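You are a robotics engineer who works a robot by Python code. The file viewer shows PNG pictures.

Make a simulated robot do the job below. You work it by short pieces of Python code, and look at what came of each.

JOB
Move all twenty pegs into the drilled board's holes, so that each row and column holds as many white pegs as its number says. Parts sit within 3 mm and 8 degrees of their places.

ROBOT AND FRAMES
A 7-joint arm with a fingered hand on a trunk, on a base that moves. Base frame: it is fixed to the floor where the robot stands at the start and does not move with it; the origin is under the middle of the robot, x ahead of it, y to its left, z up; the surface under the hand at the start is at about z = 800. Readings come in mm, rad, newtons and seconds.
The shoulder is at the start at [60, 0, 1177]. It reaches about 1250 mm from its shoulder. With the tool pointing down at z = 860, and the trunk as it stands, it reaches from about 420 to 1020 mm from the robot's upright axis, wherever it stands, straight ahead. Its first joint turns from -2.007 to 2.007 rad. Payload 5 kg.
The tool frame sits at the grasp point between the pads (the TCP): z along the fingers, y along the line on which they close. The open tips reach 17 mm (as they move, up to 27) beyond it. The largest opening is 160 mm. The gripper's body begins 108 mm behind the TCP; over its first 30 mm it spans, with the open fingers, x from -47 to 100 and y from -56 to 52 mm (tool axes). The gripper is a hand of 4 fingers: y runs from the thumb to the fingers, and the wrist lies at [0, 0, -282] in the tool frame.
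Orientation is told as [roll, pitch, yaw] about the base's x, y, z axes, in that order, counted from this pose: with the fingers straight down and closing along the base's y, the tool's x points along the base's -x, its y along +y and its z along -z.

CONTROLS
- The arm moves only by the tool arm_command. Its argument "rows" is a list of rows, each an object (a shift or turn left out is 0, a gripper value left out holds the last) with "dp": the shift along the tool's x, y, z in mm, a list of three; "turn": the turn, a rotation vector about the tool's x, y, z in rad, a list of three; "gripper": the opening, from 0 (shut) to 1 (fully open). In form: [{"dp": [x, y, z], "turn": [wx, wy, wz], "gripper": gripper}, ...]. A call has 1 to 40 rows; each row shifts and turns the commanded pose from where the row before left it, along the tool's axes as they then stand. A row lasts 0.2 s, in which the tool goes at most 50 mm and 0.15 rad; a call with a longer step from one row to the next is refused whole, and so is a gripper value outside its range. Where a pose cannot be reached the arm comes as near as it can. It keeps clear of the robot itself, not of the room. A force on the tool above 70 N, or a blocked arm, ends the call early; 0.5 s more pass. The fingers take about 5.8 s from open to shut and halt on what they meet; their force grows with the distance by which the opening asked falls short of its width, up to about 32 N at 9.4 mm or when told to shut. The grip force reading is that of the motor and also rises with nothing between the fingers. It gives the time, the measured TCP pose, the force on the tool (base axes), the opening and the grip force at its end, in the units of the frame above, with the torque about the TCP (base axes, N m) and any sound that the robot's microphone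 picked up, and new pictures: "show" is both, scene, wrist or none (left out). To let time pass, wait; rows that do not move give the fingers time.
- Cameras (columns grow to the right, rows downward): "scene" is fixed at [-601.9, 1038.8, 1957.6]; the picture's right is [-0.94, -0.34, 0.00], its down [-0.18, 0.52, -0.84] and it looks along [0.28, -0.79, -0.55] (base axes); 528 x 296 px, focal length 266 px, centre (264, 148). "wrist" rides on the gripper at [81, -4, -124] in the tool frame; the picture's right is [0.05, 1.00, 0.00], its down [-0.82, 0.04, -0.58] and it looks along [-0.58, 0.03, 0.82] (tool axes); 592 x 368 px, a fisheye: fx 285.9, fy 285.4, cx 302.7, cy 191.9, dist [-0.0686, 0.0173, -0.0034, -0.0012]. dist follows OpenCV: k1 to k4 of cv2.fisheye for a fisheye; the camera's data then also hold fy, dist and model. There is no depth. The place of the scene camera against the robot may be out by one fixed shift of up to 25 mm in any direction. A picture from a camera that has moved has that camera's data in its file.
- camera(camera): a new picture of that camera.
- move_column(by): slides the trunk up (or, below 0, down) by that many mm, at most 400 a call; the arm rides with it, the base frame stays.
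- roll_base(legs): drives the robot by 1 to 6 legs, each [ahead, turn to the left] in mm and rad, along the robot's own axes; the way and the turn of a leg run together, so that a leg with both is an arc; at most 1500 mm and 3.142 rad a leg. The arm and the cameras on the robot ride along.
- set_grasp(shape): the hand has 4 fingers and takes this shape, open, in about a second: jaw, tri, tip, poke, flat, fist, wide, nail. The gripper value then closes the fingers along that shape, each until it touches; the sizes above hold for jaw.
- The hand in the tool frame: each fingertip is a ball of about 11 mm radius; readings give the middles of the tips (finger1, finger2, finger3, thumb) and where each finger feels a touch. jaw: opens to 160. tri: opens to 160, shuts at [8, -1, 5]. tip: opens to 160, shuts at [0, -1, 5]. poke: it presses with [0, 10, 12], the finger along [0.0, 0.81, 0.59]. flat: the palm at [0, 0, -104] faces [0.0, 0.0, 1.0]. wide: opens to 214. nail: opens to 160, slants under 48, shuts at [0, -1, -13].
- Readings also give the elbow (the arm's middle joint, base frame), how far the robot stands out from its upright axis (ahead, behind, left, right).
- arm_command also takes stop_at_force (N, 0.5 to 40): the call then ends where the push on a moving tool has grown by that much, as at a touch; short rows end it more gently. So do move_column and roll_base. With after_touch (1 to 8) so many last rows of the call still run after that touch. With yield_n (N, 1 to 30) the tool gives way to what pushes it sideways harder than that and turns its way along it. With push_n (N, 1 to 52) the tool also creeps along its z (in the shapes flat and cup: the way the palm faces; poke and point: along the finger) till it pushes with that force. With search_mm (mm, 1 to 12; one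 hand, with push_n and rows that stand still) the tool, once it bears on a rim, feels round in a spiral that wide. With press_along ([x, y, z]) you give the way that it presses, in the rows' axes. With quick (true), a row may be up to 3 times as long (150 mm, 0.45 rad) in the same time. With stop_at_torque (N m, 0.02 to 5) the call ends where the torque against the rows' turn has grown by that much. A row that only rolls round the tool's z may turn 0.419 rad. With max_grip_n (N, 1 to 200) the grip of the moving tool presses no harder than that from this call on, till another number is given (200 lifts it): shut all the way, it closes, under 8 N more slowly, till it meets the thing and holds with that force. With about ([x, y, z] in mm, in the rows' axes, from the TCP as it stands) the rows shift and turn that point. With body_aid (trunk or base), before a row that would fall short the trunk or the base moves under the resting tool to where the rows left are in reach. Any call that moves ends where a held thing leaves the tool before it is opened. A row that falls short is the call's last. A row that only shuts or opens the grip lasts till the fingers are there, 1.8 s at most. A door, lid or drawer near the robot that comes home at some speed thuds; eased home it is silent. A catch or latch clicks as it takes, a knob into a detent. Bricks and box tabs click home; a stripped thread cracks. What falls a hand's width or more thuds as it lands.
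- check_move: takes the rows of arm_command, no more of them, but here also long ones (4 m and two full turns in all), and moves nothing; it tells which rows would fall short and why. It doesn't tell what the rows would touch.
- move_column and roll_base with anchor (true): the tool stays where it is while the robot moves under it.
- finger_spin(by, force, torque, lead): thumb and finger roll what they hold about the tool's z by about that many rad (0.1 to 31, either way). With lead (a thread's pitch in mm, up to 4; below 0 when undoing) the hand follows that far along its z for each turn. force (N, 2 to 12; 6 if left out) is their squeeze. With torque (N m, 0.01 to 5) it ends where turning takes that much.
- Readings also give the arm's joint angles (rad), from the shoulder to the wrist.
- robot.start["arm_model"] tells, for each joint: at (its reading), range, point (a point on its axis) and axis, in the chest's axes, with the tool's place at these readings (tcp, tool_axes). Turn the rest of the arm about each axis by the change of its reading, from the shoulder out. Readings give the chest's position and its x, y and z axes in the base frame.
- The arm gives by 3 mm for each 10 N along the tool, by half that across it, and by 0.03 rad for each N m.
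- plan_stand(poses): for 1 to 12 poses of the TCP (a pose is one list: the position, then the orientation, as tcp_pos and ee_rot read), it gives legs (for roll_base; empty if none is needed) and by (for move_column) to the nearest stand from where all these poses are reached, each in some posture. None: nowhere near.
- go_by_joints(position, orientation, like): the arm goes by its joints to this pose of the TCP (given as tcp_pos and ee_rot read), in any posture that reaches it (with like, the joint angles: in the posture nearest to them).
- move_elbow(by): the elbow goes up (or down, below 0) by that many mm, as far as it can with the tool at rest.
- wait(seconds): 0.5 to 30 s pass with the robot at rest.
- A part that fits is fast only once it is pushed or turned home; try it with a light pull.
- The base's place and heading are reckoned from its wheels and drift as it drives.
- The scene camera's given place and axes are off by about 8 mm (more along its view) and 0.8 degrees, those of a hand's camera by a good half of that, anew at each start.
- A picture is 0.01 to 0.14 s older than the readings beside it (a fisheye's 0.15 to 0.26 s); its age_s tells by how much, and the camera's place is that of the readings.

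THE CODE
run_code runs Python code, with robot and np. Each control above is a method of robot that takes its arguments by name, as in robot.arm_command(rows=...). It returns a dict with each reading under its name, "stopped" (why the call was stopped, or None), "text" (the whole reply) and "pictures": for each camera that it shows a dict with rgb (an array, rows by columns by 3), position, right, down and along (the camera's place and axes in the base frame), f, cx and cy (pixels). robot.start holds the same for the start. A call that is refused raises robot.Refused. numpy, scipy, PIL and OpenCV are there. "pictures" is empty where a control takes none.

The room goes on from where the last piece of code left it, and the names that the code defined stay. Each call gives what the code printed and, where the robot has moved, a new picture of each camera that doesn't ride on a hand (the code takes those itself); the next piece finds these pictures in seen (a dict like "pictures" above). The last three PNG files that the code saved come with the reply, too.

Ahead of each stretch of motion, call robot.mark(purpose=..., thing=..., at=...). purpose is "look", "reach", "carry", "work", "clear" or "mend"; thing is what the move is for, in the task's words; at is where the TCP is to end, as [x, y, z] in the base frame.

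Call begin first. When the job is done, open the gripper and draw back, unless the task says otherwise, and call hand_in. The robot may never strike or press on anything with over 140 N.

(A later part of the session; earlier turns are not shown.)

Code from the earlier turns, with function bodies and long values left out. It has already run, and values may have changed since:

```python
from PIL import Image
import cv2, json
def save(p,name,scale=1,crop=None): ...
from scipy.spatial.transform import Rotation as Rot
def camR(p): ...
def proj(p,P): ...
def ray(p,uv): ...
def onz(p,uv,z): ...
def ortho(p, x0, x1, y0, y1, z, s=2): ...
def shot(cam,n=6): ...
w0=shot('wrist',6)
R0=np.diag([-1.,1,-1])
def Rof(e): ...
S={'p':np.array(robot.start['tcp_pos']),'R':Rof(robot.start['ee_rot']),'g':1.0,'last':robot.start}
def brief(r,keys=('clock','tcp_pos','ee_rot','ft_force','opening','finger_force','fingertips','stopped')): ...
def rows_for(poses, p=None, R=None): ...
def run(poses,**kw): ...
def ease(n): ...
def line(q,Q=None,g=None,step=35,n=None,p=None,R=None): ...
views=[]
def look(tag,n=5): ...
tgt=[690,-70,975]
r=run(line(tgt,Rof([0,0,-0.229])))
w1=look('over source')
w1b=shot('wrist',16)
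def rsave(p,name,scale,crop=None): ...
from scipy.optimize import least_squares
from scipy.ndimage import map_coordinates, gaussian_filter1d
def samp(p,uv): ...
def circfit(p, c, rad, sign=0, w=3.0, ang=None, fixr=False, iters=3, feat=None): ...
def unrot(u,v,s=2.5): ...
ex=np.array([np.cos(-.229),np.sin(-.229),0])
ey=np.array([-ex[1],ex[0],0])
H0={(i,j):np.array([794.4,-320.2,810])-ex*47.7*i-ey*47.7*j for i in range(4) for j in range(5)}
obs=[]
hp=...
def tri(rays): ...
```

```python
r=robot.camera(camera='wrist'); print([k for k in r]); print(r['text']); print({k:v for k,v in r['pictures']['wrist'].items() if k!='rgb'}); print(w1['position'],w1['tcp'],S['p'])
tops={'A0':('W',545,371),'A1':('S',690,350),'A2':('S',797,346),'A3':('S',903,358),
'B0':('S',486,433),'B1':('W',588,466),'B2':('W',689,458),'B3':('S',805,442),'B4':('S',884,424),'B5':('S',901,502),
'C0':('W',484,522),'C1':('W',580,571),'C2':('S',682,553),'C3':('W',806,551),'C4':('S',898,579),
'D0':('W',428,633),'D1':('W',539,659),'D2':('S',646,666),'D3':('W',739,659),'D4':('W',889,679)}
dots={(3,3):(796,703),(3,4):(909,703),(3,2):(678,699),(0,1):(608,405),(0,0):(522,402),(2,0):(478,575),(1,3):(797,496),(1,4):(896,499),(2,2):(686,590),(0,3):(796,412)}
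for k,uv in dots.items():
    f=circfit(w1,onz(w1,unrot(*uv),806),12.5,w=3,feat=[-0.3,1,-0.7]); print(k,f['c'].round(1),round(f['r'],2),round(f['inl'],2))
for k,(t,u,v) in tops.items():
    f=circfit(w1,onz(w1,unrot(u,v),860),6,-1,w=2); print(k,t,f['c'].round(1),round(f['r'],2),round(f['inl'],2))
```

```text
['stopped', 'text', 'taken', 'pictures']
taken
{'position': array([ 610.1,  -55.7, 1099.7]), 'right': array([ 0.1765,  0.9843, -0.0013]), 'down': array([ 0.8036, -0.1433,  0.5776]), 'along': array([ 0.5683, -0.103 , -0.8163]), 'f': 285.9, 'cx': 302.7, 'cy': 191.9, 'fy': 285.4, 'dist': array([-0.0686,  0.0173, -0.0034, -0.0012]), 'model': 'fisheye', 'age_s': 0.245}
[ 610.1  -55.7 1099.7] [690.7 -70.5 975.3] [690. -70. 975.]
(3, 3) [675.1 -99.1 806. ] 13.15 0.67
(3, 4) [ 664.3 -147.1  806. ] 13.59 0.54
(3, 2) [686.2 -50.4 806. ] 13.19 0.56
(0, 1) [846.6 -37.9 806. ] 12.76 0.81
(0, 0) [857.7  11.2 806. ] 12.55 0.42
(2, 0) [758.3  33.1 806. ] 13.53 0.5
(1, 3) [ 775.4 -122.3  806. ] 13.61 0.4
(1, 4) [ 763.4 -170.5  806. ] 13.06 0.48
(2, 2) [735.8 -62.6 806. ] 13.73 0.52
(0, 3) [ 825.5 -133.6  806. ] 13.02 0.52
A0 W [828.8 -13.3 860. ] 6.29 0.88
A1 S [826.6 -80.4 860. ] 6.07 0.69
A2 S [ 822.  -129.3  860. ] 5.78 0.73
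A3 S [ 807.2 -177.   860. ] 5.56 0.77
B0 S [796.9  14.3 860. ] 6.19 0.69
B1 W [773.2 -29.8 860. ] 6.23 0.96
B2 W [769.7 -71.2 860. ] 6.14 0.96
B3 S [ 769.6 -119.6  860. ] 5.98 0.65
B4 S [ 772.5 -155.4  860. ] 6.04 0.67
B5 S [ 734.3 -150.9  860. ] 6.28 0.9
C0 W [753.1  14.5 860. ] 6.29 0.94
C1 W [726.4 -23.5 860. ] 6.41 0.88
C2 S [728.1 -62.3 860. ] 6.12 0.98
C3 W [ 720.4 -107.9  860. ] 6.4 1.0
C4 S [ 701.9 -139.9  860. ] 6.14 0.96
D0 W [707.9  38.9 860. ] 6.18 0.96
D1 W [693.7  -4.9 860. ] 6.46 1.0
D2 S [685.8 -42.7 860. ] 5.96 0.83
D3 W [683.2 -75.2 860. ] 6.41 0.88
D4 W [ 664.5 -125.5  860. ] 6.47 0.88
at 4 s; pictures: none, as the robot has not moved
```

```python
obs1={}
for k,(t,u,v) in tops.items():
    f=circfit(w1,onz(w1,unrot(u,v),860),6,-1,w=2); obs.append((1,('p',k),f['uv'])); obs1[k]=f['uv']
YAW=-0.229
tgt=[706,37,912]
robot.mark(purpose='reach',thing='white peg',at=[706,37,858])
r=run(line(tgt,Rof([0,0,YAW]),g=30/160,n=18)); print(r['text'])
w2=look('D0 above',12); rsave(w2,'w.png',2.5); print(w2['position'])
```

```text
clock: 7.7
tcp_pos: [706.8, 36.4, 912.8]
ee_rot: [0.0, 0.0, -0.229]
ft_force: [0.1, 1.1, 0.7]
moment: [0.0, -0.01, 0.01]
opening: 31.4
finger_force: 0.1
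shape: tip
fingertips: [[30.0, 123.3, -12.5], [-0.6, 26.2, 5.9], [-29.9, 123.5, -13.2], [0.3, -27.4, 4.1]]
joint angles: [0.178, 0.689, 0.307, 1.848, -0.325, 0.651, -1.019]
elbow: [407.8, -47.3, 1535.8]
joints allow a turn about the tool's z of: [5.236, -2.618]
trunk travel left (down, up): [-532.0, 458.0]
robot x, y, heading: [1.1, -0.3, 0.0]
stands out: [778.0, 310.0, 350.0, 350.0]
chest position: [-0.7, 0.4, 1176.2]
chest axes: [[1.0, 0.0, 0.0], [0.0, 1.0, -0.0001], [0.0, 0.0001, 1.0]]
[ 627.    50.8 1038.2]
at 8 s; pictures: scene, w.png
```

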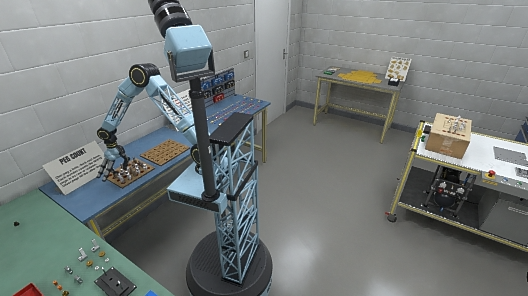

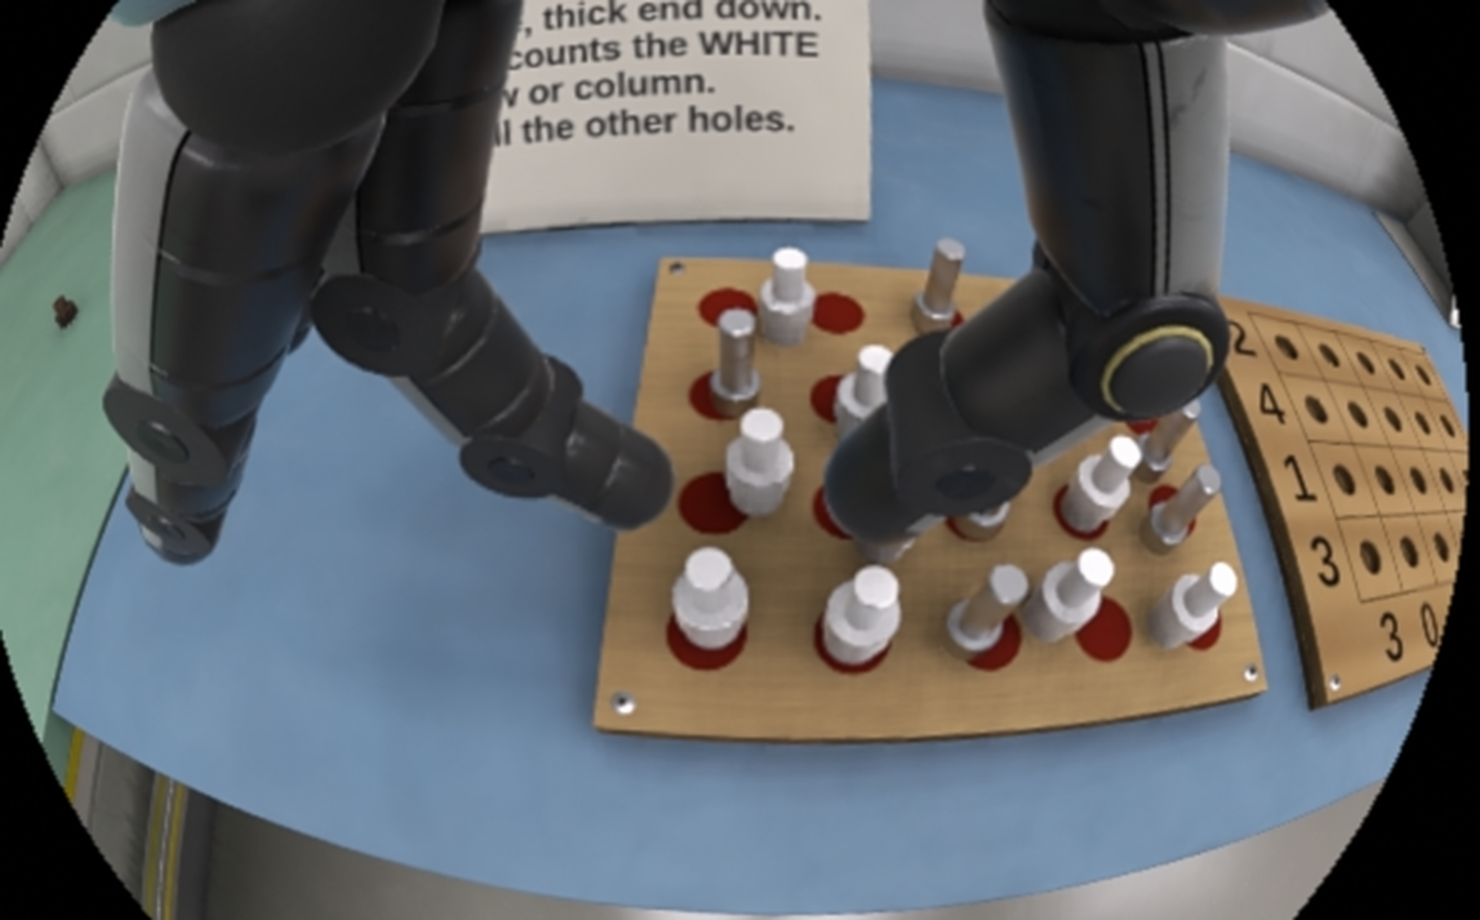

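```python
tp2={'A0':(789,260),'A1':(950,247),'B0':(737,321),'B1':(875,358),'C0':(761,425),'D0':(708,567),'D1':(876,586),'D2':(1009,582),'D3':(1095,567),'D4':(1220,580),'C3':(1124,451),'C4':(1208,480)}
for k,uv in tp2.items():
    f=circfit(w2,onz(w2,unrot(*uv),860),6,-1,w=2); obs.append((2,('p',k),f['uv']))
    X,e=tri([(w1['position'],ray(w1,obs1[k])),(w2['position'],ray(w2,f['uv']))])
    print(k,f['c'].round(1),round(f['r'],2),round(f['inl'],2),X.round(1),np.round(e,2))
def toolcam(v):
    R=Rof(v['rot']); q=dict(v); q['position']=R.T@(v['position']-v['tcp']); M=camR(v)@R
    q['right'],q['down'],q['along']=M; return q
t2=toolcam(w2); print(t2['position'],camR(t2))
def onx(p,uv,x):
    d=ray(p,uv); o=p['position']; return o+d*(x-o[0])/d[0]
for nm,uv,x in [('f tip',(628,484),0),('f dip disc',(512,467),13),('f pip disc',(372,325),14),('t tip',(873,490),0),('t dip',(962,478),14),('t pip',(1158,368),17)]:
    print(nm,onx(t2,unrot(*uv),x).round(1))
rsave(w2,'a.png',5,(110,80,510,290))
```

```text
A0 [831.5 -12.9 860. ] 6.29 0.88 [829.8 -12.9 860.2] [0.99 0.99]
A1 [830.5 -82.5 860. ] 6.03 0.75 [824.9 -79.7 863.5] [1.14 1.14]
B0 [800.3  14.  860. ] 6.45 0.81 [796.6  14.3 862.1] [1.17 1.17]
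B1 [775.4 -29.8 860. ] 6.19 0.77 [773.9 -29.6 860.4] [0.91 0.91]
C0 [754.9  15.1 860. ] 6.42 0.92 [754.2  14.9 859.7] [0.79 0.79]
D0 [709.4  39.6 860. ] 6.35 0.92 [709.1  39.5 858.9] [0.71 0.71]
D1 [694.9  -4.7 860. ] 6.33 0.94 [694.4  -4.8 859.7] [0.58 0.58]
D2 [686.5 -44.3 860. ] 6.0 0.81 [685.3 -42.8 862.6] [0.33 0.33]
D3 [684.1 -75.9 860. ] 6.34 1.0 [683.3 -75.1 861. ] [0.4 0.4]
D4 [ 665.1 -126.8  860. ] 6.3 0.9 [ 664.5 -125.1  861.5] [0.32 0.32]
C3 [ 721.5 -109.1  860. ] 6.52 0.94 [ 720.2 -107.6  861.5] [0.42 0.42]
C4 [ 703.1 -143.2  860. ] 5.6 0.75 [ 700.8 -138.4  864.2] [0.46 0.46]
[  80.98558598   -4.09082676 -125.4       ] [[ 5.03334403e-02  9.98747538e-01  2.00000000e-04]
 [-8.14105117e-01  4.11799576e-02 -5.79300000e-01]
 [-5.78523601e-01  2.89836741e-02  8.15200000e-01]]
f tip [ 0.  20.6  7.5]
f dip disc [ 13.   38.4 -17.6]
f pip disc [ 14.   52.1 -56.9]
t tip [  0.  -33.2   5.8]
t dip [ 14.  -43.9 -21.8]
t pip [ 17.  -66.4 -58.2]
at 8 s; pictures: a.png
```

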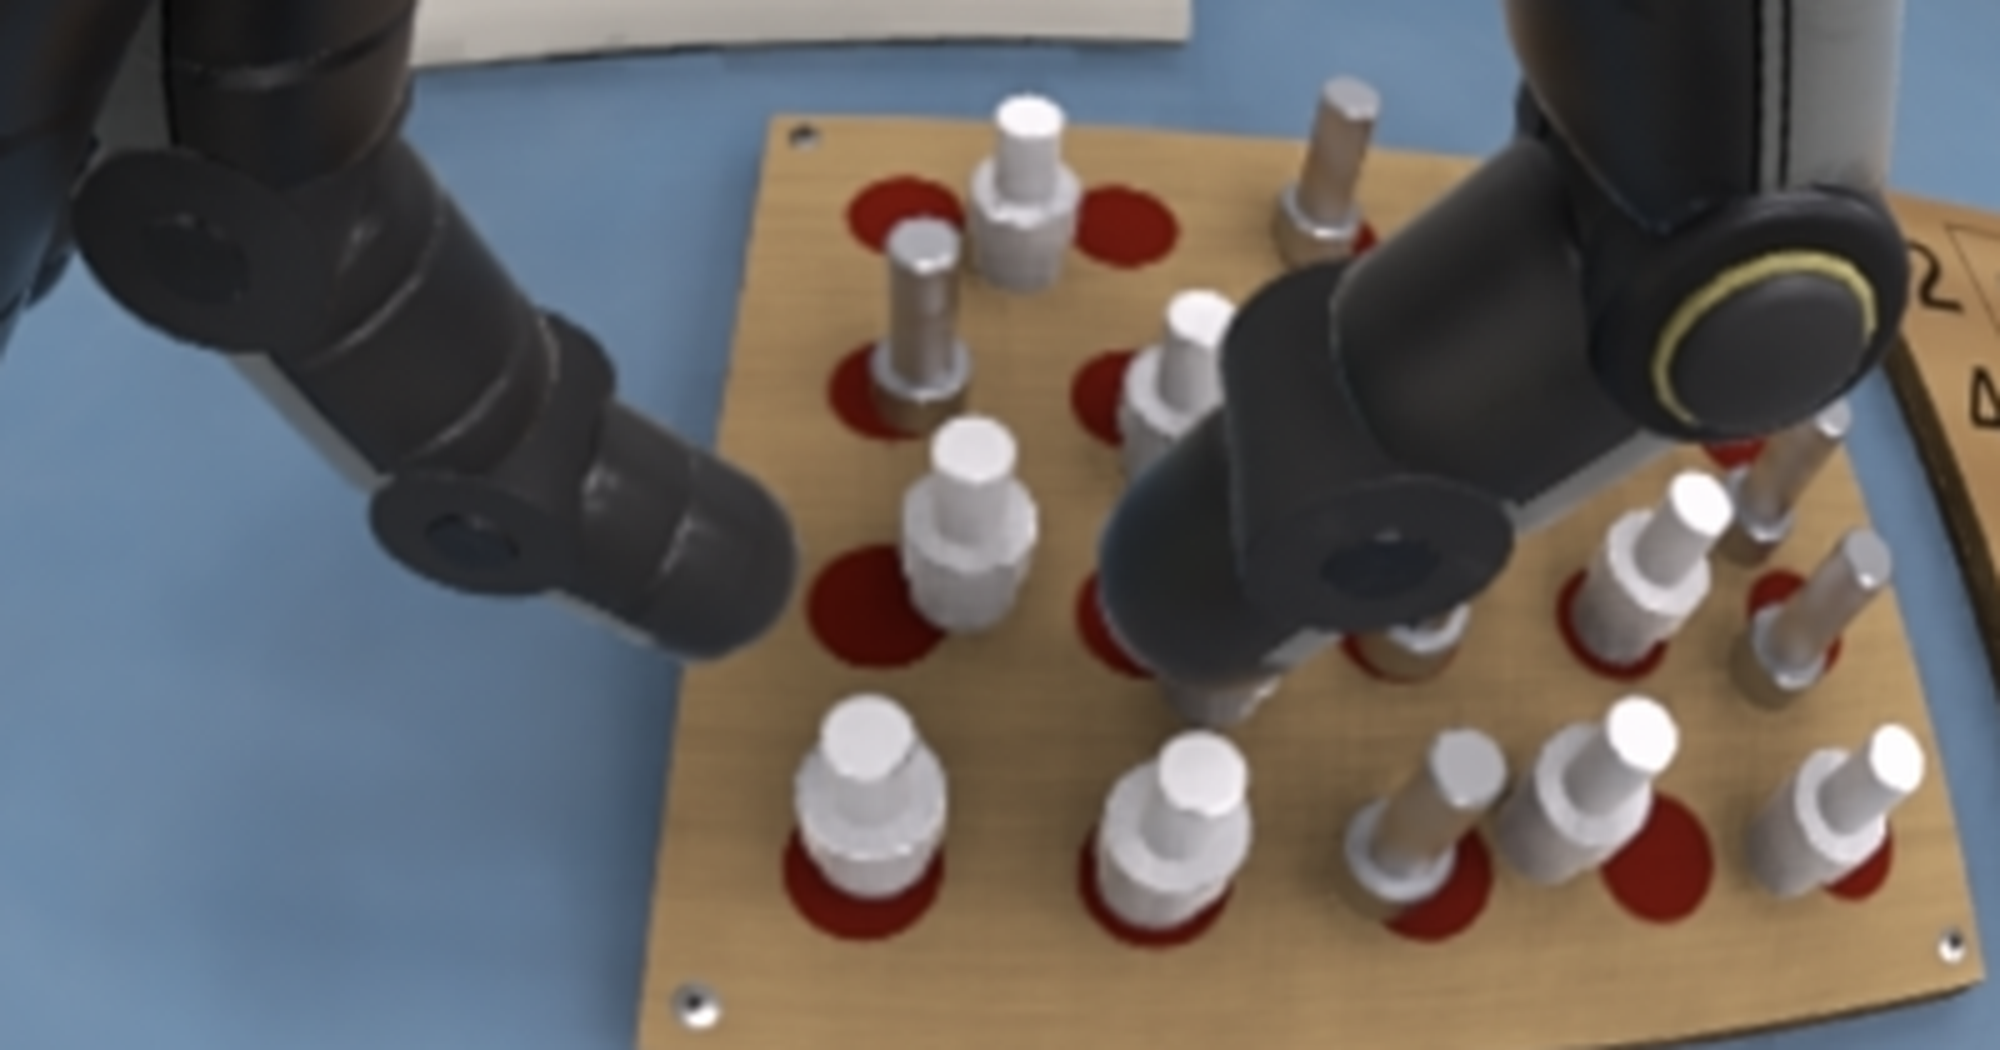

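```python
def conefit(t,uv0,rpx,a0,a1,w=4,n=30):
    # angles in the 180-degree-rotated picture: 0 = right, 90 = down
    a=np.radians(np.linspace(a0,a1,n)); D=-np.stack([np.cos(a),np.sin(a)],-1)
    rs=np.arange(rpx-w,rpx+w,0.05); U=uv0+D[:,None]*rs[None,:,None]
    G=np.linalg.norm(gaussian_filter1d(samp(t,U),4,axis=1,order=1,mode='nearest'),axis=-1)
    E=uv0+D*rs[G.argmax(1)][:,None]
    d=ray(t,E); 
    f=lambda x:(np.arccos(d@ray(t,x[:2]))-x[2])*286
    s=least_squares(f,[*uv0,rpx/286],loss='cauchy',f_scale=0.3)
    return s.x[:2],s.x[2],E,np.std(s.fun)
def draw(p,pts,name,scale=5,crop=(0,0,592,368),lines=()):
    im=Image.fromarray(np.rot90(p['rgb'],2).copy()).crop(crop); im=np.array(im.resize((im.width*scale,im.height*scale),Image.BICUBIC))
    T=lambda uv:((np.array([591,367])-np.asarray(uv)-np.array(crop[:2])+.5)*scale-.5)
    for uv in pts: cv2.circle(im,tuple(int(round(v*16)) for v in T(uv)),2*16,(0,255,0),-1,cv2.LINE_AA,4)
    for L in lines:
        col=(0,255,255)
        if isinstance(L,tuple): L,col=L
        cv2.polylines(im,[np.round(T(L)*16).astype(np.int32)],False,col,1,cv2.LINE_AA,4)
    if name: Image.fromarray(im).save(name)
    return im
tipobs=[]; allE={1:[],2:[]}
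for vi,fi,uv,rp,a0,a1 in [(2,1,(628,484),18,-55,110),(2,3,(875,491),20,70,215),(1,1,(362,465),16.5,-10,140),(1,3,(1140,495),19,50,185)]:
    t=toolcam(views[vi]); c,al,E,sd=conefit(t,unrot(*uv),rp,a0,a1); allE[vi]+=list(E)+[c]
    P=views[vi]['tips'][fi]; dist=np.linalg.norm(P-t['position'])
    print(vi,fi,c.round(2),'r',round(dist*np.sin(al),2),'sd',round(sd,2),onx(t,c,0).round(1),P)
    tipobs.append((vi,fi,c))
draw(w2,allE[2],'a.png',8,(210,150,410,240)); draw(w1,allE[1],'b.png',4,(100,140,510,240))
```

```text
2 1 [341.98 175.42] r 10.64 sd 1.36 [ 0.  21.4  5.8] [-0.6 26.2  5.9]
2 3 [240.88 171.98] r 11.5 sd 0.82 [  0.  -33.7   5.1] [  0.3 -27.4   4.1]
1 1 [446.55 181.75] r 11.12 sd 0.14 [ 0.  89.5  8.8] [ 0.  90.2  6.2]
1 3 [135.61 170.87] r 12.62 sd 0.88 [   0.  -103.1    6.5] [ -0.5 -92.3   3.8]
at 8 s; pictures: a.png, b.png
```

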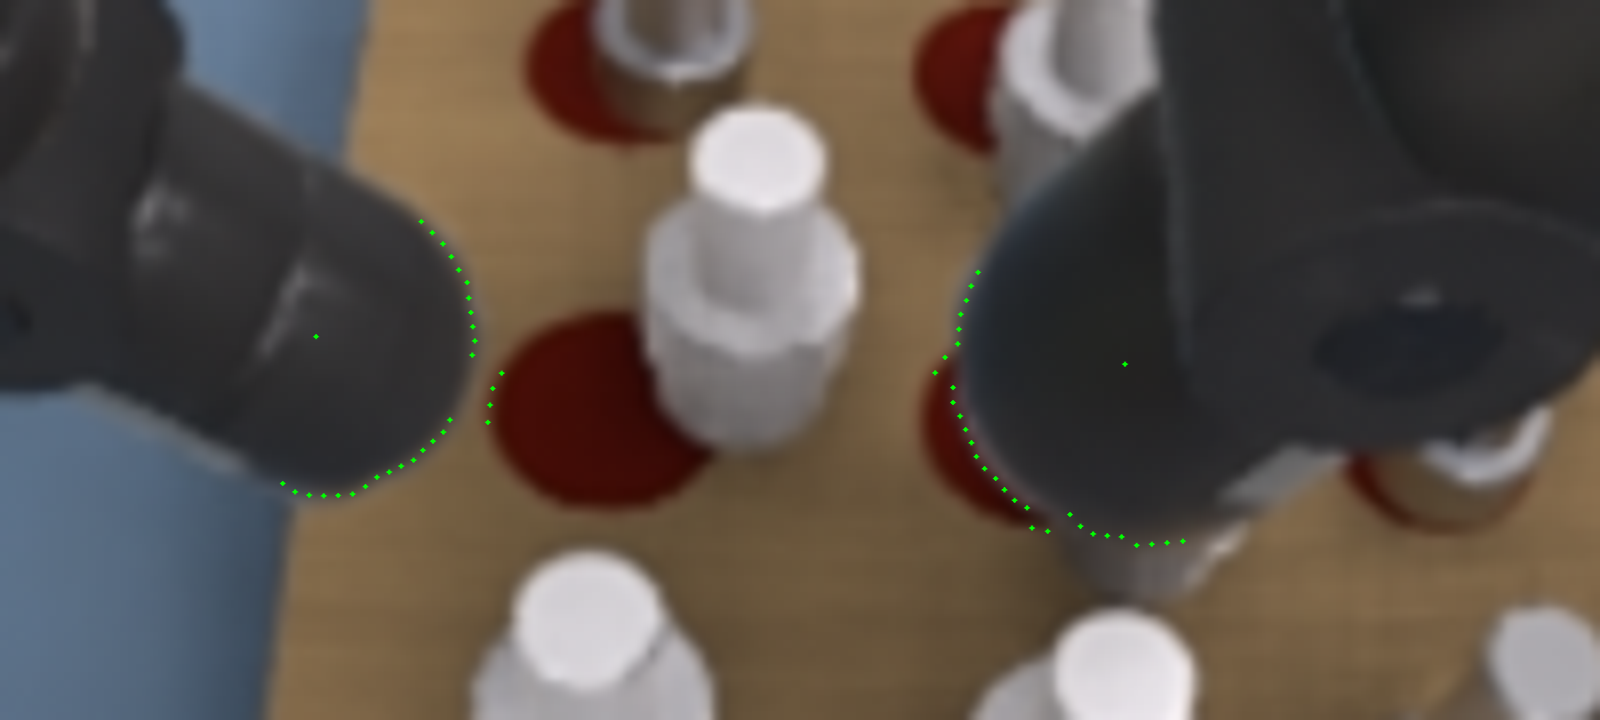

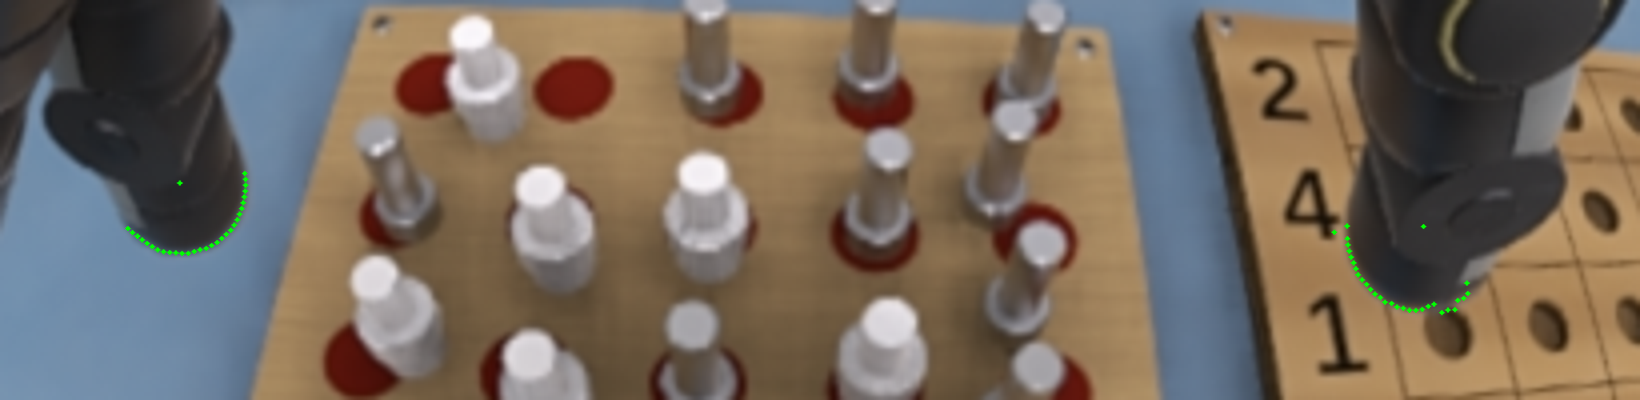

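```python
# more landmarks: dots in views 1,2 and holes in view 2
def dotpos(i,j,z=806): return np.array([675.1,-99.1,z])+ex*50*(3-i)+ey*50*(3-j)
def dotfit(p,c,rad=13.2,w=4):
    c=np.array(c,float); a=np.linspace(0,2*np.pi,60,endpoint=False); D=np.stack([np.cos(a),np.sin(a),0*a],-1)
    for it in range(3):
        rs=np.arange(rad-w,rad+w,0.05); I=samp(p,proj(p,c+D[:,None]*rs[None,:,None]))
        g=gaussian_filter1d(I[...,1],4,axis=1,order=1,mode='nearest'); k=g.argmax(1); E=c+D*rs[k][:,None]
        ins=samp(p,proj(p,E-2.2*D)); out=samp(p,proj(p,E+2.2*D))
        ok=(ins[:,0]>2.3*ins[:,1])&(out[:,0]>1.3*out[:,2])&(out[:,0]<1.6*out[:,1])&(k>2)&(k<len(rs)-3)
        if ok.sum()<30: return None
        E=E[ok]; s=least_squares(lambda x:np.hypot(E[:,0]-x[0],E[:,1]-x[1])-x[2],[c[0],c[1],rad],loss='cauchy',f_scale=.3)
        c[:2]=s.x[:2]; rad=s.x[2]; w=2.5
    return dict(c=c,r=rad,n=ok.sum(),uv=proj(p,c))
obs=[o for o in obs if o[1][0]!='d' and not(o[0]==2 and o[1][0]=='h')]
for vi in (1,2):
    for i in range(4):
        for j in range(5):
            f=dotfit(views[vi],dotpos(i,j),w=5)
            if f: obs.append((vi,('d',i,j),f['uv'])); print(vi,i,j,f['c'].round(1),round(f['r'],2),f['n'])
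for k,uv in {(0,0):(1286,347),(0,1):(1329,354),(1,0):(1316,408),(1,1):(1358,414),(2,0):(1344,478),(2,1):(1385,480),(3,0):(1370,557),(3,1):(1410,551),(1,2):(1393,418),(2,2):(1418,480),(0,2):(1366,362)}.items():
    f=circfit(w2,onz(w2,unrot(*uv),814),10,+1,w=4); obs.append((2,('h',)+k,f['uv']))
CAM0=np.array([81,-4,-124.]); 
M0=Rot.from_matrix(np.array([(camR(v)@Rof(v['rot'])) for v in views])).mean().as_matrix()   # tool->cam nominal
def ortn(M):
    u,s,vt=np.linalg.svd(M); return u@vt
def corr(v,cal,dv=None):
    M=ortn(camR(v)); q={k:v[k] for k in v}
    q['position']=v['position']+M.T@cal[:3]; M2=Rot.from_rotvec(cal[3:6]).as_matrix()@M
    if dv is not None:
        q['position']=q['position']+dv[:3]; M2=M2@Rot.from_rotvec(dv[3:]).as_matrix()
    q['right'],q['down'],q['along']=M2
    return q
def tcam(cal,v=None):
    q=dict(views[0] if v is None else v); q['position']=CAM0; q['right'],q['down'],q['along']=M0
    return corr(q,cal)
names=list(tops)
def gridpt(g,i,j):
    e1=np.array([np.cos(g[3]),np.sin(g[3]),0]); e2=np.array([-e1[1],e1[0],0])
    return g[:3]-e1*g[4]*i-e2*g[4]*j
def unpack(x):
    return dict(cal=x[:6],hg=x[6:11],dg=x[11:16],zt={'W':x[16],'S':x[17]},pg={n:x[18+2*i:20+2*i] for i,n in enumerate(names)},dv=x[58:].reshape(-1,6))
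def lm(U,key):
    if key[0]=='h': return gridpt(U['hg'],key[1],key[2])
    if key[0]=='d': return gridpt(U['dg'],key[1],key[2])
    return np.r_[U['pg'][key[1]],U['zt'][tops[key[1]][0]]]
def BA(x0=None,sp=0.35,sr=0.0012,verbose=True):
    vs=sorted({o[0] for o in obs}); by={v:[o for o in obs if o[0]==v] for v in vs}
    if x0 is None: x0=np.r_[np.zeros(6),790,-320,814,-.229,47.3,857.7,11,806,-.229,50,860,860,np.ravel([onz(w1,obs1[n],860)[:2] for n in names])]
    x0=np.r_[x0[:58],np.zeros(6*len(vs))]
    def res(x):
        U=unpack(x); out=[]
        for n,v in enumerate(vs):
            q=corr(views[v],U['cal'],U['dv'][n])
            out.append(((proj(q,np.array([lm(U,o[1]) for o in by[v]]))-np.array([o[2] for o in by[v]]))/0.25).ravel())
        t=tcam(U['cal'])
        for vi,fi,c in tipobs:
            P=views[vi]['tips'][fi].copy(); P[0]=0
            out.append((proj(t,P)-c)/(1.0 if fi==1 else 1.5))
        out+= [U['cal'][:3]/5,U['cal'][3:]/0.009,(U['dv'][:,:3]/sp).ravel(),(U['dv'][:,3:]/sr).ravel()]
        return np.concatenate(out)
    s=least_squares(res,x0,loss='soft_l1',f_scale=2,x_scale='jac')
    U=unpack(s.x); U['x']=s.x; U['vs']=vs; sd=np.sqrt(np.diag(np.linalg.inv(s.jac.T@s.jac)))
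    if verbose:
        n=2*len(obs); print('rms px',np.sqrt(np.mean(s.fun[:n]**2))*.25,'tips',s.fun[n:n+2*len(tipobs)].round(1))
        print('cal',U['cal'].round(4),sd[:6].round(4)); print('tool cam',tcam(U['cal'])['position'].round(2)); print('hg',U['hg'].round(3),sd[6:11].round(3)); print('dg',U['dg'].round(3),sd[11:16].round(3)); print(U['zt']); print(U['dv'].round(4)[-6:])
    return U
np.set_printoptions(suppress=True,linewidth=160)
U=BA()
for n in names: print(n,tops[n][0],U['pg'][n].round(1))
```

```text
1 0 0 [857.6  10.2 806. ] 13.24 39
1 0 1 [846.7 -37.9 806. ] 13.14 60
1 0 3 [ 825.  -133.8  806. ] 13.24 30
1 1 3 [ 774.9 -122.1  806. ] 13.18 34
1 2 0 [758.1  33.5 806. ] 13.33 35
1 3 3 [675.2 -99.  806. ] 13.42 53
1 3 4 [ 664.3 -147.2  806. ] 13.52 36
2 2 0 [760.8  29.3 806. ] 13.61 43
2 3 0 [709.9  41.2 806. ] 13.72 33
rms px 0.3331651214559067 tips [ 0.6 -0.1 -0.5  0.8 -0.3 -0.7  0.2  0.2]
cal [ 3.9875  0.8357  4.9281 -0.0009 -0.0074 -0.002 ] [0.4795 0.4404 0.9976 0.0019 0.0015 0.0019]
tool cam [  77.67    0.16 -120.47]
hg [ 791.902 -312.975  811.528   -0.226   46.921] [0.951 0.708 1.144 0.002 0.091]
dg [850.246  14.139 815.289  -0.232  47.84 ] [1.23  0.627 1.655 0.003 0.172]
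{'W': np.float64(854.8179678752275), 'S': np.float64(856.9237883357979)}
[[ 0.048   0.1079 -0.0575 -0.0003  0.0006 -0.0005]
 [ 0.1019 -0.2781  1.2092  0.0007 -0.0003  0.0011]
 [-0.1522  0.1555 -0.883  -0.0008 -0.0002 -0.0004]]
A0 W [836.   -7.6]
A1 S [831.9 -75.3]
A2 S [ 826.6 -124.5]
A3 S [ 811.6 -172.1]
B0 S [802.5  19.7]
B1 W [779.7 -24.5]
B2 W [775.9 -66.5]
B3 S [ 774.2 -114.9]
B4 S [ 777.  -150.6]
B5 S [ 738.7 -146.2]
C0 W [759.3  20.3]
C1 W [732.1 -18.3]
C2 S [732.7 -57.5]
C3 W [ 725.9 -103.6]
C4 S [ 706.4 -135.2]
D0 W [713.7  44.8]
D1 W [699.2   0.4]
D2 S [690.2 -38. ]
D3 W [688.4 -70.7]
D4 W [ 669.5 -121.4]
at 8 s; pictures: none, as the robot has not moved
```

```python
def cam(vi):
    dv=U['dv'][U['vs'].index(vi)] if vi in U['vs'] else None
    return corr(views[vi],U['cal'],dv)
obs=[o for o in obs if o[1][0]!='d']
for vi in (0,1,2):
    q=cam(vi)
    for i in range(4):
        for j in range(5):
            f=dotfit(q,gridpt(U['dg'],i,j),13,w=3)
            if f: obs.append((vi,('d',i,j),f['uv'])); print(vi,i,j,(f['c']-gridpt(U['dg'],i,j)).round(1),round(f['r'],2),f['n'])
U=BA(U['x'])
for vi in (0,1,2):
    q=cam(vi)
    for kind in 'hdp':
        e=np.array([proj(q,lm(U,o[1]))-o[2] for o in obs if o[0]==vi and o[1][0]==kind])
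        if len(e): print(vi,kind,len(e),e.mean(0).round(2),e.std(0).round(2))
def circ(c,r,n=40):
    a=np.linspace(0,2*np.pi,n); return np.asarray(c)+r*np.stack([np.cos(a),np.sin(a),0*a],-1)
q=cam(2); L=[]
for n in names:
    t=tops[n][0]; xy=U['pg'][n]; zb=U['dg'][2]
    L+=[proj(q,circ(np.r_[xy,U['zt'][t]],6)),proj(q,circ(np.r_[xy,zb],9))]
draw(q,[],'a.png',7,(250,160,510,280),L); draw(q,[],'b.png',10,(260,85,400,215),L)
```

```text
1 0 0 [ 2.2 -1.2  0. ] 12.72 39
1 0 1 [ 2.4 -0.9  0. ] 12.64 60
1 0 3 [3.2 0.2 0. ] 12.65 30
1 1 3 [1.9 0.3 0. ] 12.64 34
1 2 0 [-0.4 -0.9  0. ] 12.86 35
1 3 2 [-1.1 -0.2  0. ] 12.86 30
1 3 3 [-0.7  0.3  0. ] 12.87 53
1 3 4 [-0.2  0.7  0. ] 12.94 36
2 0 0 [ 2.4 -0.1  0. ] 12.68 39
2 0 1 [2.4 0.3 0. ] 12.65 46
2 2 0 [-0.1  0.   0. ] 12.8 43
2 3 0 [-1.5  0.1  0. ] 12.9 32
2 3 3 [-0.5  1.5  0. ] 12.79 43
rms px 0.35441331746878674 tips [ 0.6 -0.1 -0.5  0.7 -0.3 -0.6  0.2  0.1]
cal [ 4.1856  1.3852  4.9695 -0.0046 -0.0062 -0.0018] [0.4817 0.4482 0.997  0.002  0.0015 0.0019]
tool cam [  77.21    0.38 -120.75]
hg [ 791.038 -313.248  811.336   -0.226   46.871] [0.965 0.726 1.166 0.002 0.093]
dg [850.348  14.185 814.47   -0.233  48.021] [1.185 0.611 1.48  0.002 0.179]
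{'W': np.float64(854.5859749446449), 'S': np.float64(856.6226595953804)}
[[ 0.0631  0.128   0.0038 -0.0005  0.0014 -0.0007]
 [ 0.0776 -0.3213  1.083   0.0005 -0.0002  0.001 ]
 [-0.1429  0.171  -1.1076 -0.0005 -0.0012 -0.0002]]
0 h 20 [0.01 0.01] [0.13 0.13]
1 h 14 [-0.04 -0.02] [0.16 0.08]
1 d 8 [-0.01 -0.47] [0.71 0.93]
1 p 20 [0.02 0.05] [0.13 0.1 ]
2 h 11 [0.06 0.06] [0.16 0.2 ]
2 d 5 [-0.08  0.09] [0.58 1.03]
2 p 12 [-0.04 -0.06] [0.13 0.1 ]
at 8 s; pictures: a.png, b.png
```

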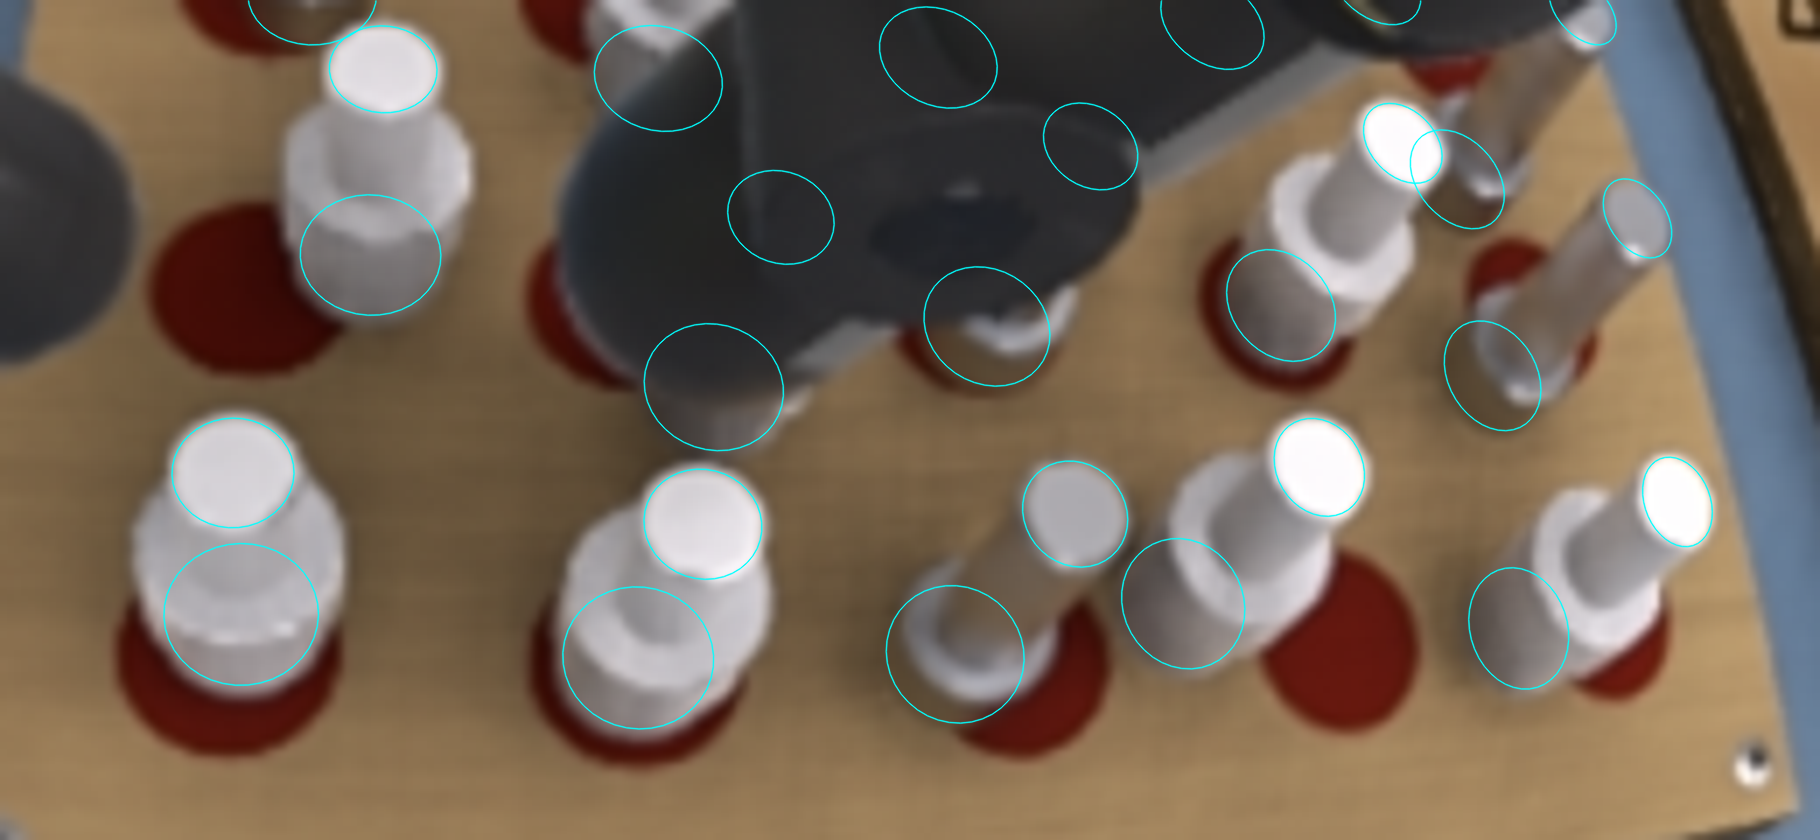

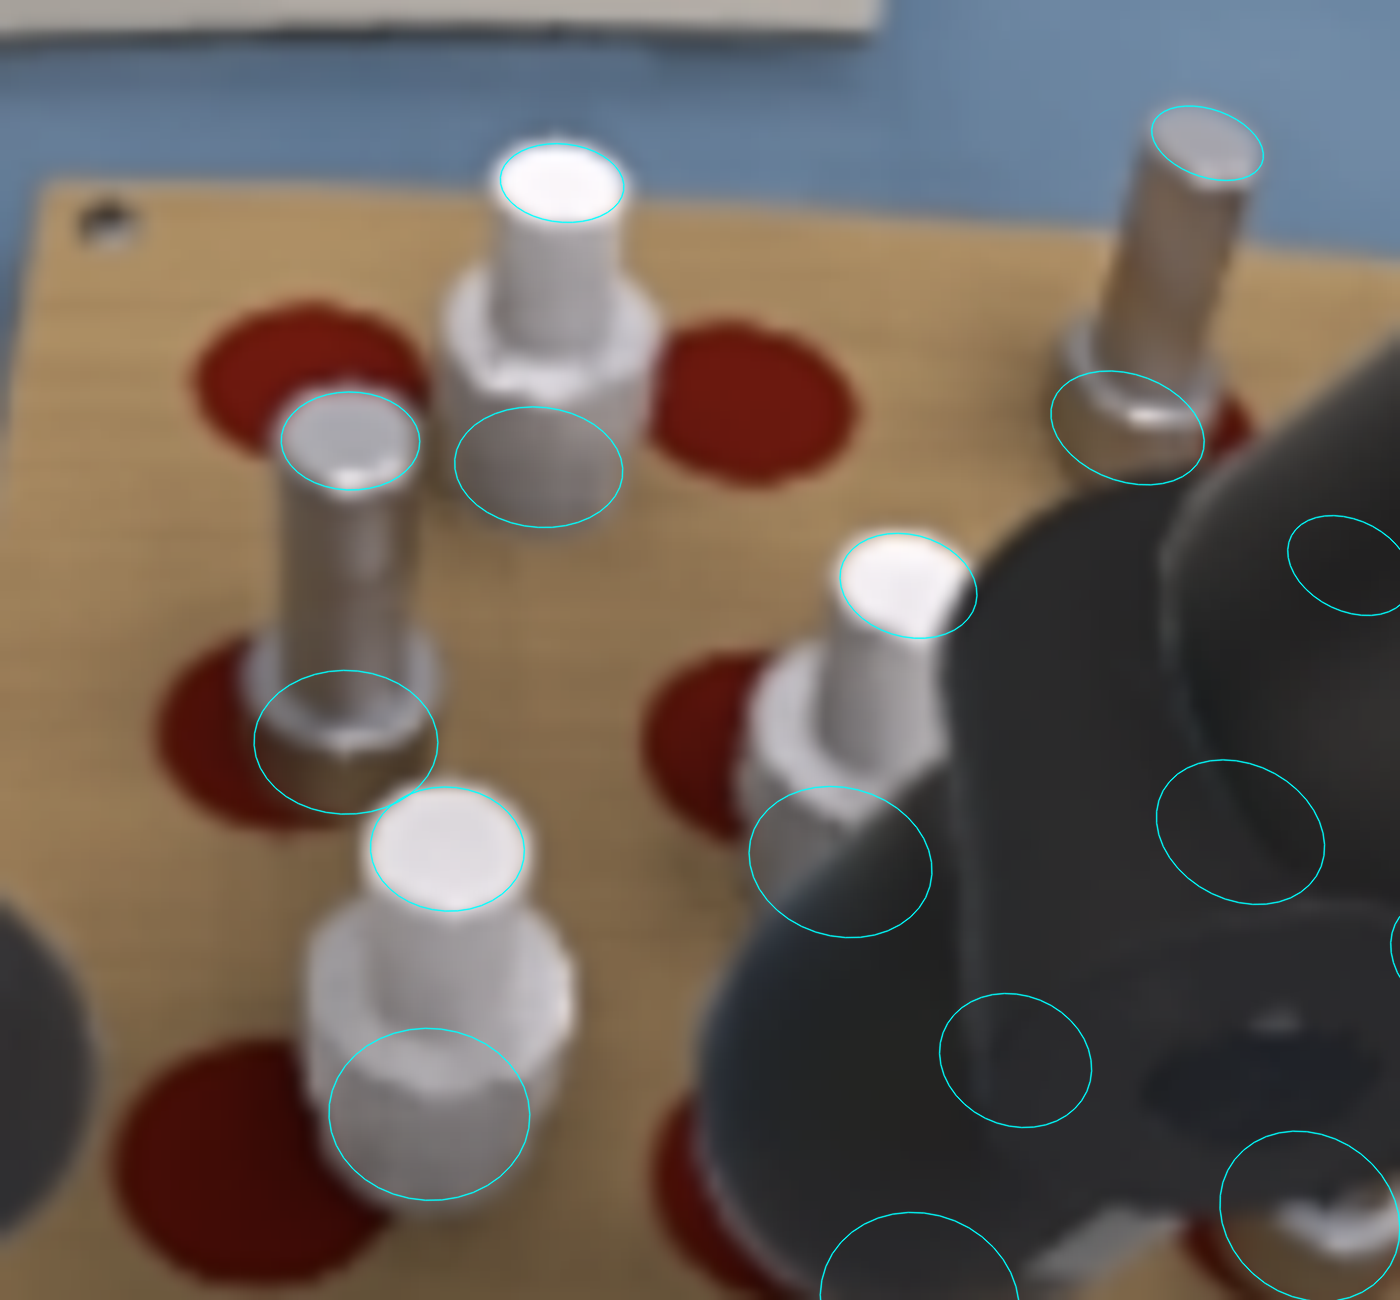

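```python
def gridpt(g,i,j):
    e1=np.array([np.cos(g[3]),np.sin(g[3]),0]); e2=np.array([-e1[1],e1[0],0])
    return g[:3]-e1*g[4]*i-e2*g[5]*j
def unpack(x):
    return dict(cal=x[:6],hg=x[6:12],dg=x[12:18],zt={'W':x[18],'S':x[19]},pg={n:x[20+2*i:22+2*i] for i,n in enumerate(names)},dv=x[60:].reshape(-1,6))
def BA(x0=None,sp=0.4,sr=0.0012,verbose=True):
    vs=sorted({o[0] for o in obs}); by={v:[o for o in obs if o[0]==v] for v in vs}
    if x0 is None: x0=np.r_[np.zeros(6),790,-320,814,-.229,47,47,857.7,11,806,-.229,50,50,860,860,np.ravel([onz(w1,obs1[n],860)[:2] for n in names])]
    x0=np.r_[x0[:60],np.zeros(6*len(vs))]
    def res(x):
        U=unpack(x); out=[]
        for n,v in enumerate(vs):
            q=corr(views[v],U['cal'],U['dv'][n])
            out.append(((proj(q,np.array([lm(U,o[1]) for o in by[v]]))-np.array([o[2] for o in by[v]]))/0.2).ravel())
        t=tcam(U['cal'])
        for vi,fi,c in tipobs:
            P=views[vi]['tips'][fi].copy(); P[0]=0
            out.append((proj(t,P)-c)/(1.0 if fi==1 else 1.5))
        out+= [U['cal'][:3]/5,U['cal'][3:]/0.009,(U['dv'][:,:3]/sp).ravel(),(U['dv'][:,3:]/sr).ravel(),[(U['hg'][4]-U['hg'][5])/0.1]]
        return np.concatenate(out)
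    s=least_squares(res,x0,loss='soft_l1',f_scale=2,x_scale='jac')
    U=unpack(s.x); U['x']=s.x; U['vs']=vs; sd=np.sqrt(np.diag(np.linalg.inv(s.jac.T@s.jac)))
    if verbose:
        n=2*len(obs); print('rms px',np.sqrt(np.mean(s.fun[:n]**2))*.2,'tips',s.fun[n:n+2*len(tipobs)].round(1))
        print('cal',U['cal'].round(4),sd[:6].round(4)); print('tool cam',tcam(U['cal'])['position'].round(2)); print('hg',U['hg'].round(3),sd[6:12].round(3)); print('dg',U['dg'].round(3),sd[12:18].round(3)); print(U['zt']); print(U['dv'].round(4)[-6:])
    return U
U=BA()
for n in names: print(n,tops[n][0],U['pg'][n].round(1),'board axes',round(U['pg'][n]@ex[:2],1),round(U['pg'][n]@ey[:2],1))
```

```text
rms px 0.08495896801892068 tips [ 0.7 -0.1 -0.5  0.7 -0.3 -0.5  0.2 -0. ]
cal [ 3.9889  0.2125  4.8828  0.0034 -0.0074 -0.0005] [0.4683 0.411  0.9982 0.0016 0.0014 0.0017]
tool cam [  78.2     0.13 -120.14]
hg [ 793.012 -312.684  812.324   -0.225   46.955   46.999] [0.936 0.699 1.121 0.002 0.101 0.091]
dg [856.053  13.544 812.523  -0.225  49.807  47.883] [1.043 0.604 1.216 0.002 0.167 0.136]
{'W': np.float64(854.4756353283675), 'S': np.float64(856.6560406576267)}
[[ 0.0933  0.1268 -0.0116 -0.0005  0.0002 -0.0001]
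 [-0.0888 -0.3326  1.1208  0.0007  0.0008  0.0015]
 [-0.0044  0.1868 -1.0647 -0.0004 -0.001  -0.0012]]
A0 W [837.3  -7.7] board axes 817.1 182.6
A1 S [833.3 -75.7] board axes 828.7 115.5
A2 S [ 828.2 -125. ] board axes 835.0 66.3
A3 S [ 813.1 -172.8] board axes 831.1 16.3
B0 S [803.3  19.7] board axes 777.9 201.6
B1 W [780.6 -24.7] board axes 765.8 153.2
B2 W [777.  -66.8] board axes 771.8 111.3
B3 S [ 775.3 -115.3] board axes 781.3 63.7
B4 S [ 778.2 -151.2] board axes 792.2 29.4
B5 S [ 739.7 -146.6] board axes 753.7 25.1
C0 W [760.   20.2] board axes 735.6 192.2
C1 W [732.9 -18.4] board axes 718.0 148.4
C2 S [733.5 -57.8] board axes 727.5 110.3
C3 W [ 726.7 -104. ] board axes 731.3 63.7
C4 S [ 707.2 -135.6] board axes 719.5 28.5
D0 W [714.1  44.7] board axes 685.3 205.7
D1 W [699.6   0.2] board axes 681.3 159.0
D2 S [690.7 -38.3] board axes 681.4 119.5
D3 W [689. -71.] board axes 687.2 87.2
D4 W [ 670.2 -121.8] board axes 680.3 33.5
at 8 s; pictures: none, as the robot has not moved
```

```python
t=tcam(U['cal'],w2)
for nm,uv,x in [('f dip disc',(512,467),13),('f pip disc',(372,325),14),('t dip',(962,478),14),('t pip',(1158,368),17)]:
    print(nm,onx(t,unrot(*uv),x).round(1))
q=cam(2); print('sign foot',onz(q,unrot(868,219),800).round(0),onz(q,unrot(490,234),800).round(0))
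def handballs(w):
    B=[]
    for a,b,r in [((0,w/2+10.5,6),(0,w/2+30,-17),11.5),((0,-w/2-11.7,4),(0,-w/2-26,-21),13),((30,123,-12.5),(30,123,-45),11),((-30,123,-12.5),(-30,123,-45),11)]:
        for s in np.linspace(0,1,8): B.append([*(np.array(a)*(1-s)+np.array(b)*s),r+1.5*s])
    return np.array(B)
def clearance(xy,yaw,others,w=24,ztcp=852.5,ztop=856):
    B=handballs(w); P=B[:,:3]@Rof([0,0,yaw]).T+np.r_[xy,ztcp]; m=99
    for (c,tp) in others:
        d=np.hypot(*(P[:,:2]-c).T)
        for rad,zt in [(6,ztop)]+([(12,ztop-18)] if tp=='W' else []):
            m=min(m,(np.hypot(np.maximum(d-rad,0),np.maximum(P[:,2]-zt,0))-B[:,3]).min())
    return m
GRID=['WSWSS','WSWWW','SSWSS','WSWSW']
print([r.count('W') for r in GRID],[sum(r[j]=='W' for r in GRID) for j in range(5)])
YD=U['hg'][3]+np.pi/4
for n in names:
    print(n,tops[n][0],[round(clearance(U['pg'][n],YD+d,[(U['pg'][m],tops[m][0]) for m in names if m!=n]),1) for d in (-.4,-.2,0,.2,.4)])
print('in board',clearance(gridpt(U['hg'],0,4)[:2],YD,[(gridpt(U['hg'],i,j)[:2],'W') for i in range(4) for j in range(5) if (i,j)!=(0,4)]),clearance(gridpt(U['hg'],2,1)[:2],YD,[(gridpt(U['hg'],i,j)[:2],'W') for i in range(4) for j in range(5) if (i,j)!=(2,1)]))
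```

```text
f dip disc [ 13.   41.7 -17.4]
f pip disc [ 14.   54.7 -55. ]
t dip [ 14.  -36.9 -21.4]
t pip [ 17.  -58.4 -56. ]
sign foot [928. -78. 800.] [957. 130. 800.]
[2, 4, 1, 3] [3, 0, 4, 1, 2]
A0 W [np.float64(11.0), np.float64(4.5), np.float64(-1.6), np.float64(-6.0), np.float64(-6.7)]
A1 S [np.float64(2.2), np.float64(-1.6), np.float64(4.9), np.float64(0.3), np.float64(-1.0)]
A2 S [np.float64(-1.5), np.float64(6.3), np.float64(4.7), np.float64(-0.3), np.float64(2.7)]
A3 S [np.float64(3.1), np.float64(0.6), np.float64(0.6), np.float64(-5.3), np.float64(-8.3)]
B0 S [np.float64(8.2), np.float64(4.1), np.float64(-1.0), np.float64(-4.5), np.float64(-5.0)]
B1 W [np.float64(-3.9), np.float64(-2.5), np.float64(-1.9), np.float64(2.2), np.float64(5.9)]
B2 W [np.float64(-4.8), np.float64(-0.7), np.float64(6.5), np.float64(-2.0), np.float64(1.0)]
B3 S [np.float64(-10.8), np.float64(-7.7), np.float64(-2.4), np.float64(1.0), np.float64(4.0)]
B4 S [np.float64(-11.8), np.float64(-7.5), np.float64(-1.7), np.float64(-4.7), np.float64(-7.3)]
B5 S [np.float64(-5.2), np.float64(-6.0), np.float64(-2.7), np.float64(-2.2), np.float64(-8.3)]
C0 W [np.float64(2.2), np.float64(-0.3), np.float64(0.2), np.float64(3.4), np.float64(-0.0)]
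C1 W [np.float64(-8.0), np.float64(-4.0), np.float64(0.3), np.float64(-5.7), np.float64(-10.1)]
C2 S [np.float64(-8.3), np.float64(-3.9), np.float64(2.4), np.float64(2.2), np.float64(-2.7)]
C3 W [np.float64(-3.6), np.float64(-4.1), np.float64(-1.7), np.float64(-1.9), np.float64(-1.7)]
C4 S [np.float64(3.9), np.float64(0.2), np.float64(2.3), np.float64(-3.3), np.float64(-8.5)]
D0 W [np.float64(4.9), np.float64(9.5), np.float64(10.2), np.float64(5.4), np.float64(2.4)]
D1 W [np.float64(-2.8), np.float64(2.8), np.float64(-0.6), np.float64(-5.9), np.float64(-9.3)]
D2 S [np.float64(-11.3), np.float64(-6.1), np.float64(-0.6), np.float64(2.8), np.float64(-1.2)]
D3 W [np.float64(-11.1), np.float64(-5.0), np.float64(0.9), np.float64(0.4), np.float64(0.5)]
D4 W [np.float64(5.6), np.float64(10.5), np.float64(4.8), np.float64(-1.0), np.float64(-5.9)]
in board 8.730696961114397 9.849942803113613
at 8 s; pictures: none, as the robot has not moved
```

```python
HSEQ=[(i,j) for i in range(4) for j in range(5)]
DS=(0,-.1,.1,-.2,.2)
CL={(n,d,m):clearance(U['pg'][n],YD+d,[(U['pg'][m],tops[m][0])]) for n in names for m in names if m!=n for d in DS}
import functools
@functools.lru_cache(None)
def plan(rem,thr):
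    k=20-len(rem)
    if not rem: return ()
    col=GRID[HSEQ[k][0]][HSEQ[k][1]]
    cand=sorted([n for n in rem if tops[n][0]==col and (k>0 or n=='D0')],key=lambda n:U['pg'][n]@ex[:2]+0.3*U['pg'][n]@ey[:2])
    for d in DS:
        for n in cand:
            c=min([CL[n,d,m] for m in rem if m!=n]+[99])
            if c>=thr:
                t=plan(tuple(m for m in rem if m!=n),thr)
                if t is not None: return ((n,d,round(float(c),1),HSEQ[k]),)+t
    return None
for thr in (10,9,8,7,6,5,4):
    PL=plan(tuple(names),thr)
    if PL: print(thr,PL); break
xy=U['pg']['D0']
r=run(line([*xy,886],Rof([0,0,YD]),g=24/160)); brief(r)
v=look('D0 hover',8); print(S['p'],v['position'],toolcam(v)['position']); rsave(v,'w.png',2.5)
```

```text
{'clock': 9.7, 'tcp_pos': [716.0, 43.4, 886.5], 'ee_rot': [-0.003, -0.003, 0.561], 'ft_force': [-0.2, 0.2, -0.7], 'opening': 23.4, 'finger_force': 0.1, 'fingertips': [[29.8, 124.7, -14.9], [0.0, 22.4, 5.6], [-29.2, 124.8, -14.9], [0.4, -23.7, 3.6]], 'stopped': None}
[714.10444934  44.7290765  886.        ] [ 650.1   -1.9 1011. ] [  79.52632313   -3.66978959 -124.72869186]
at 10 s; pictures: scene, w.png
```

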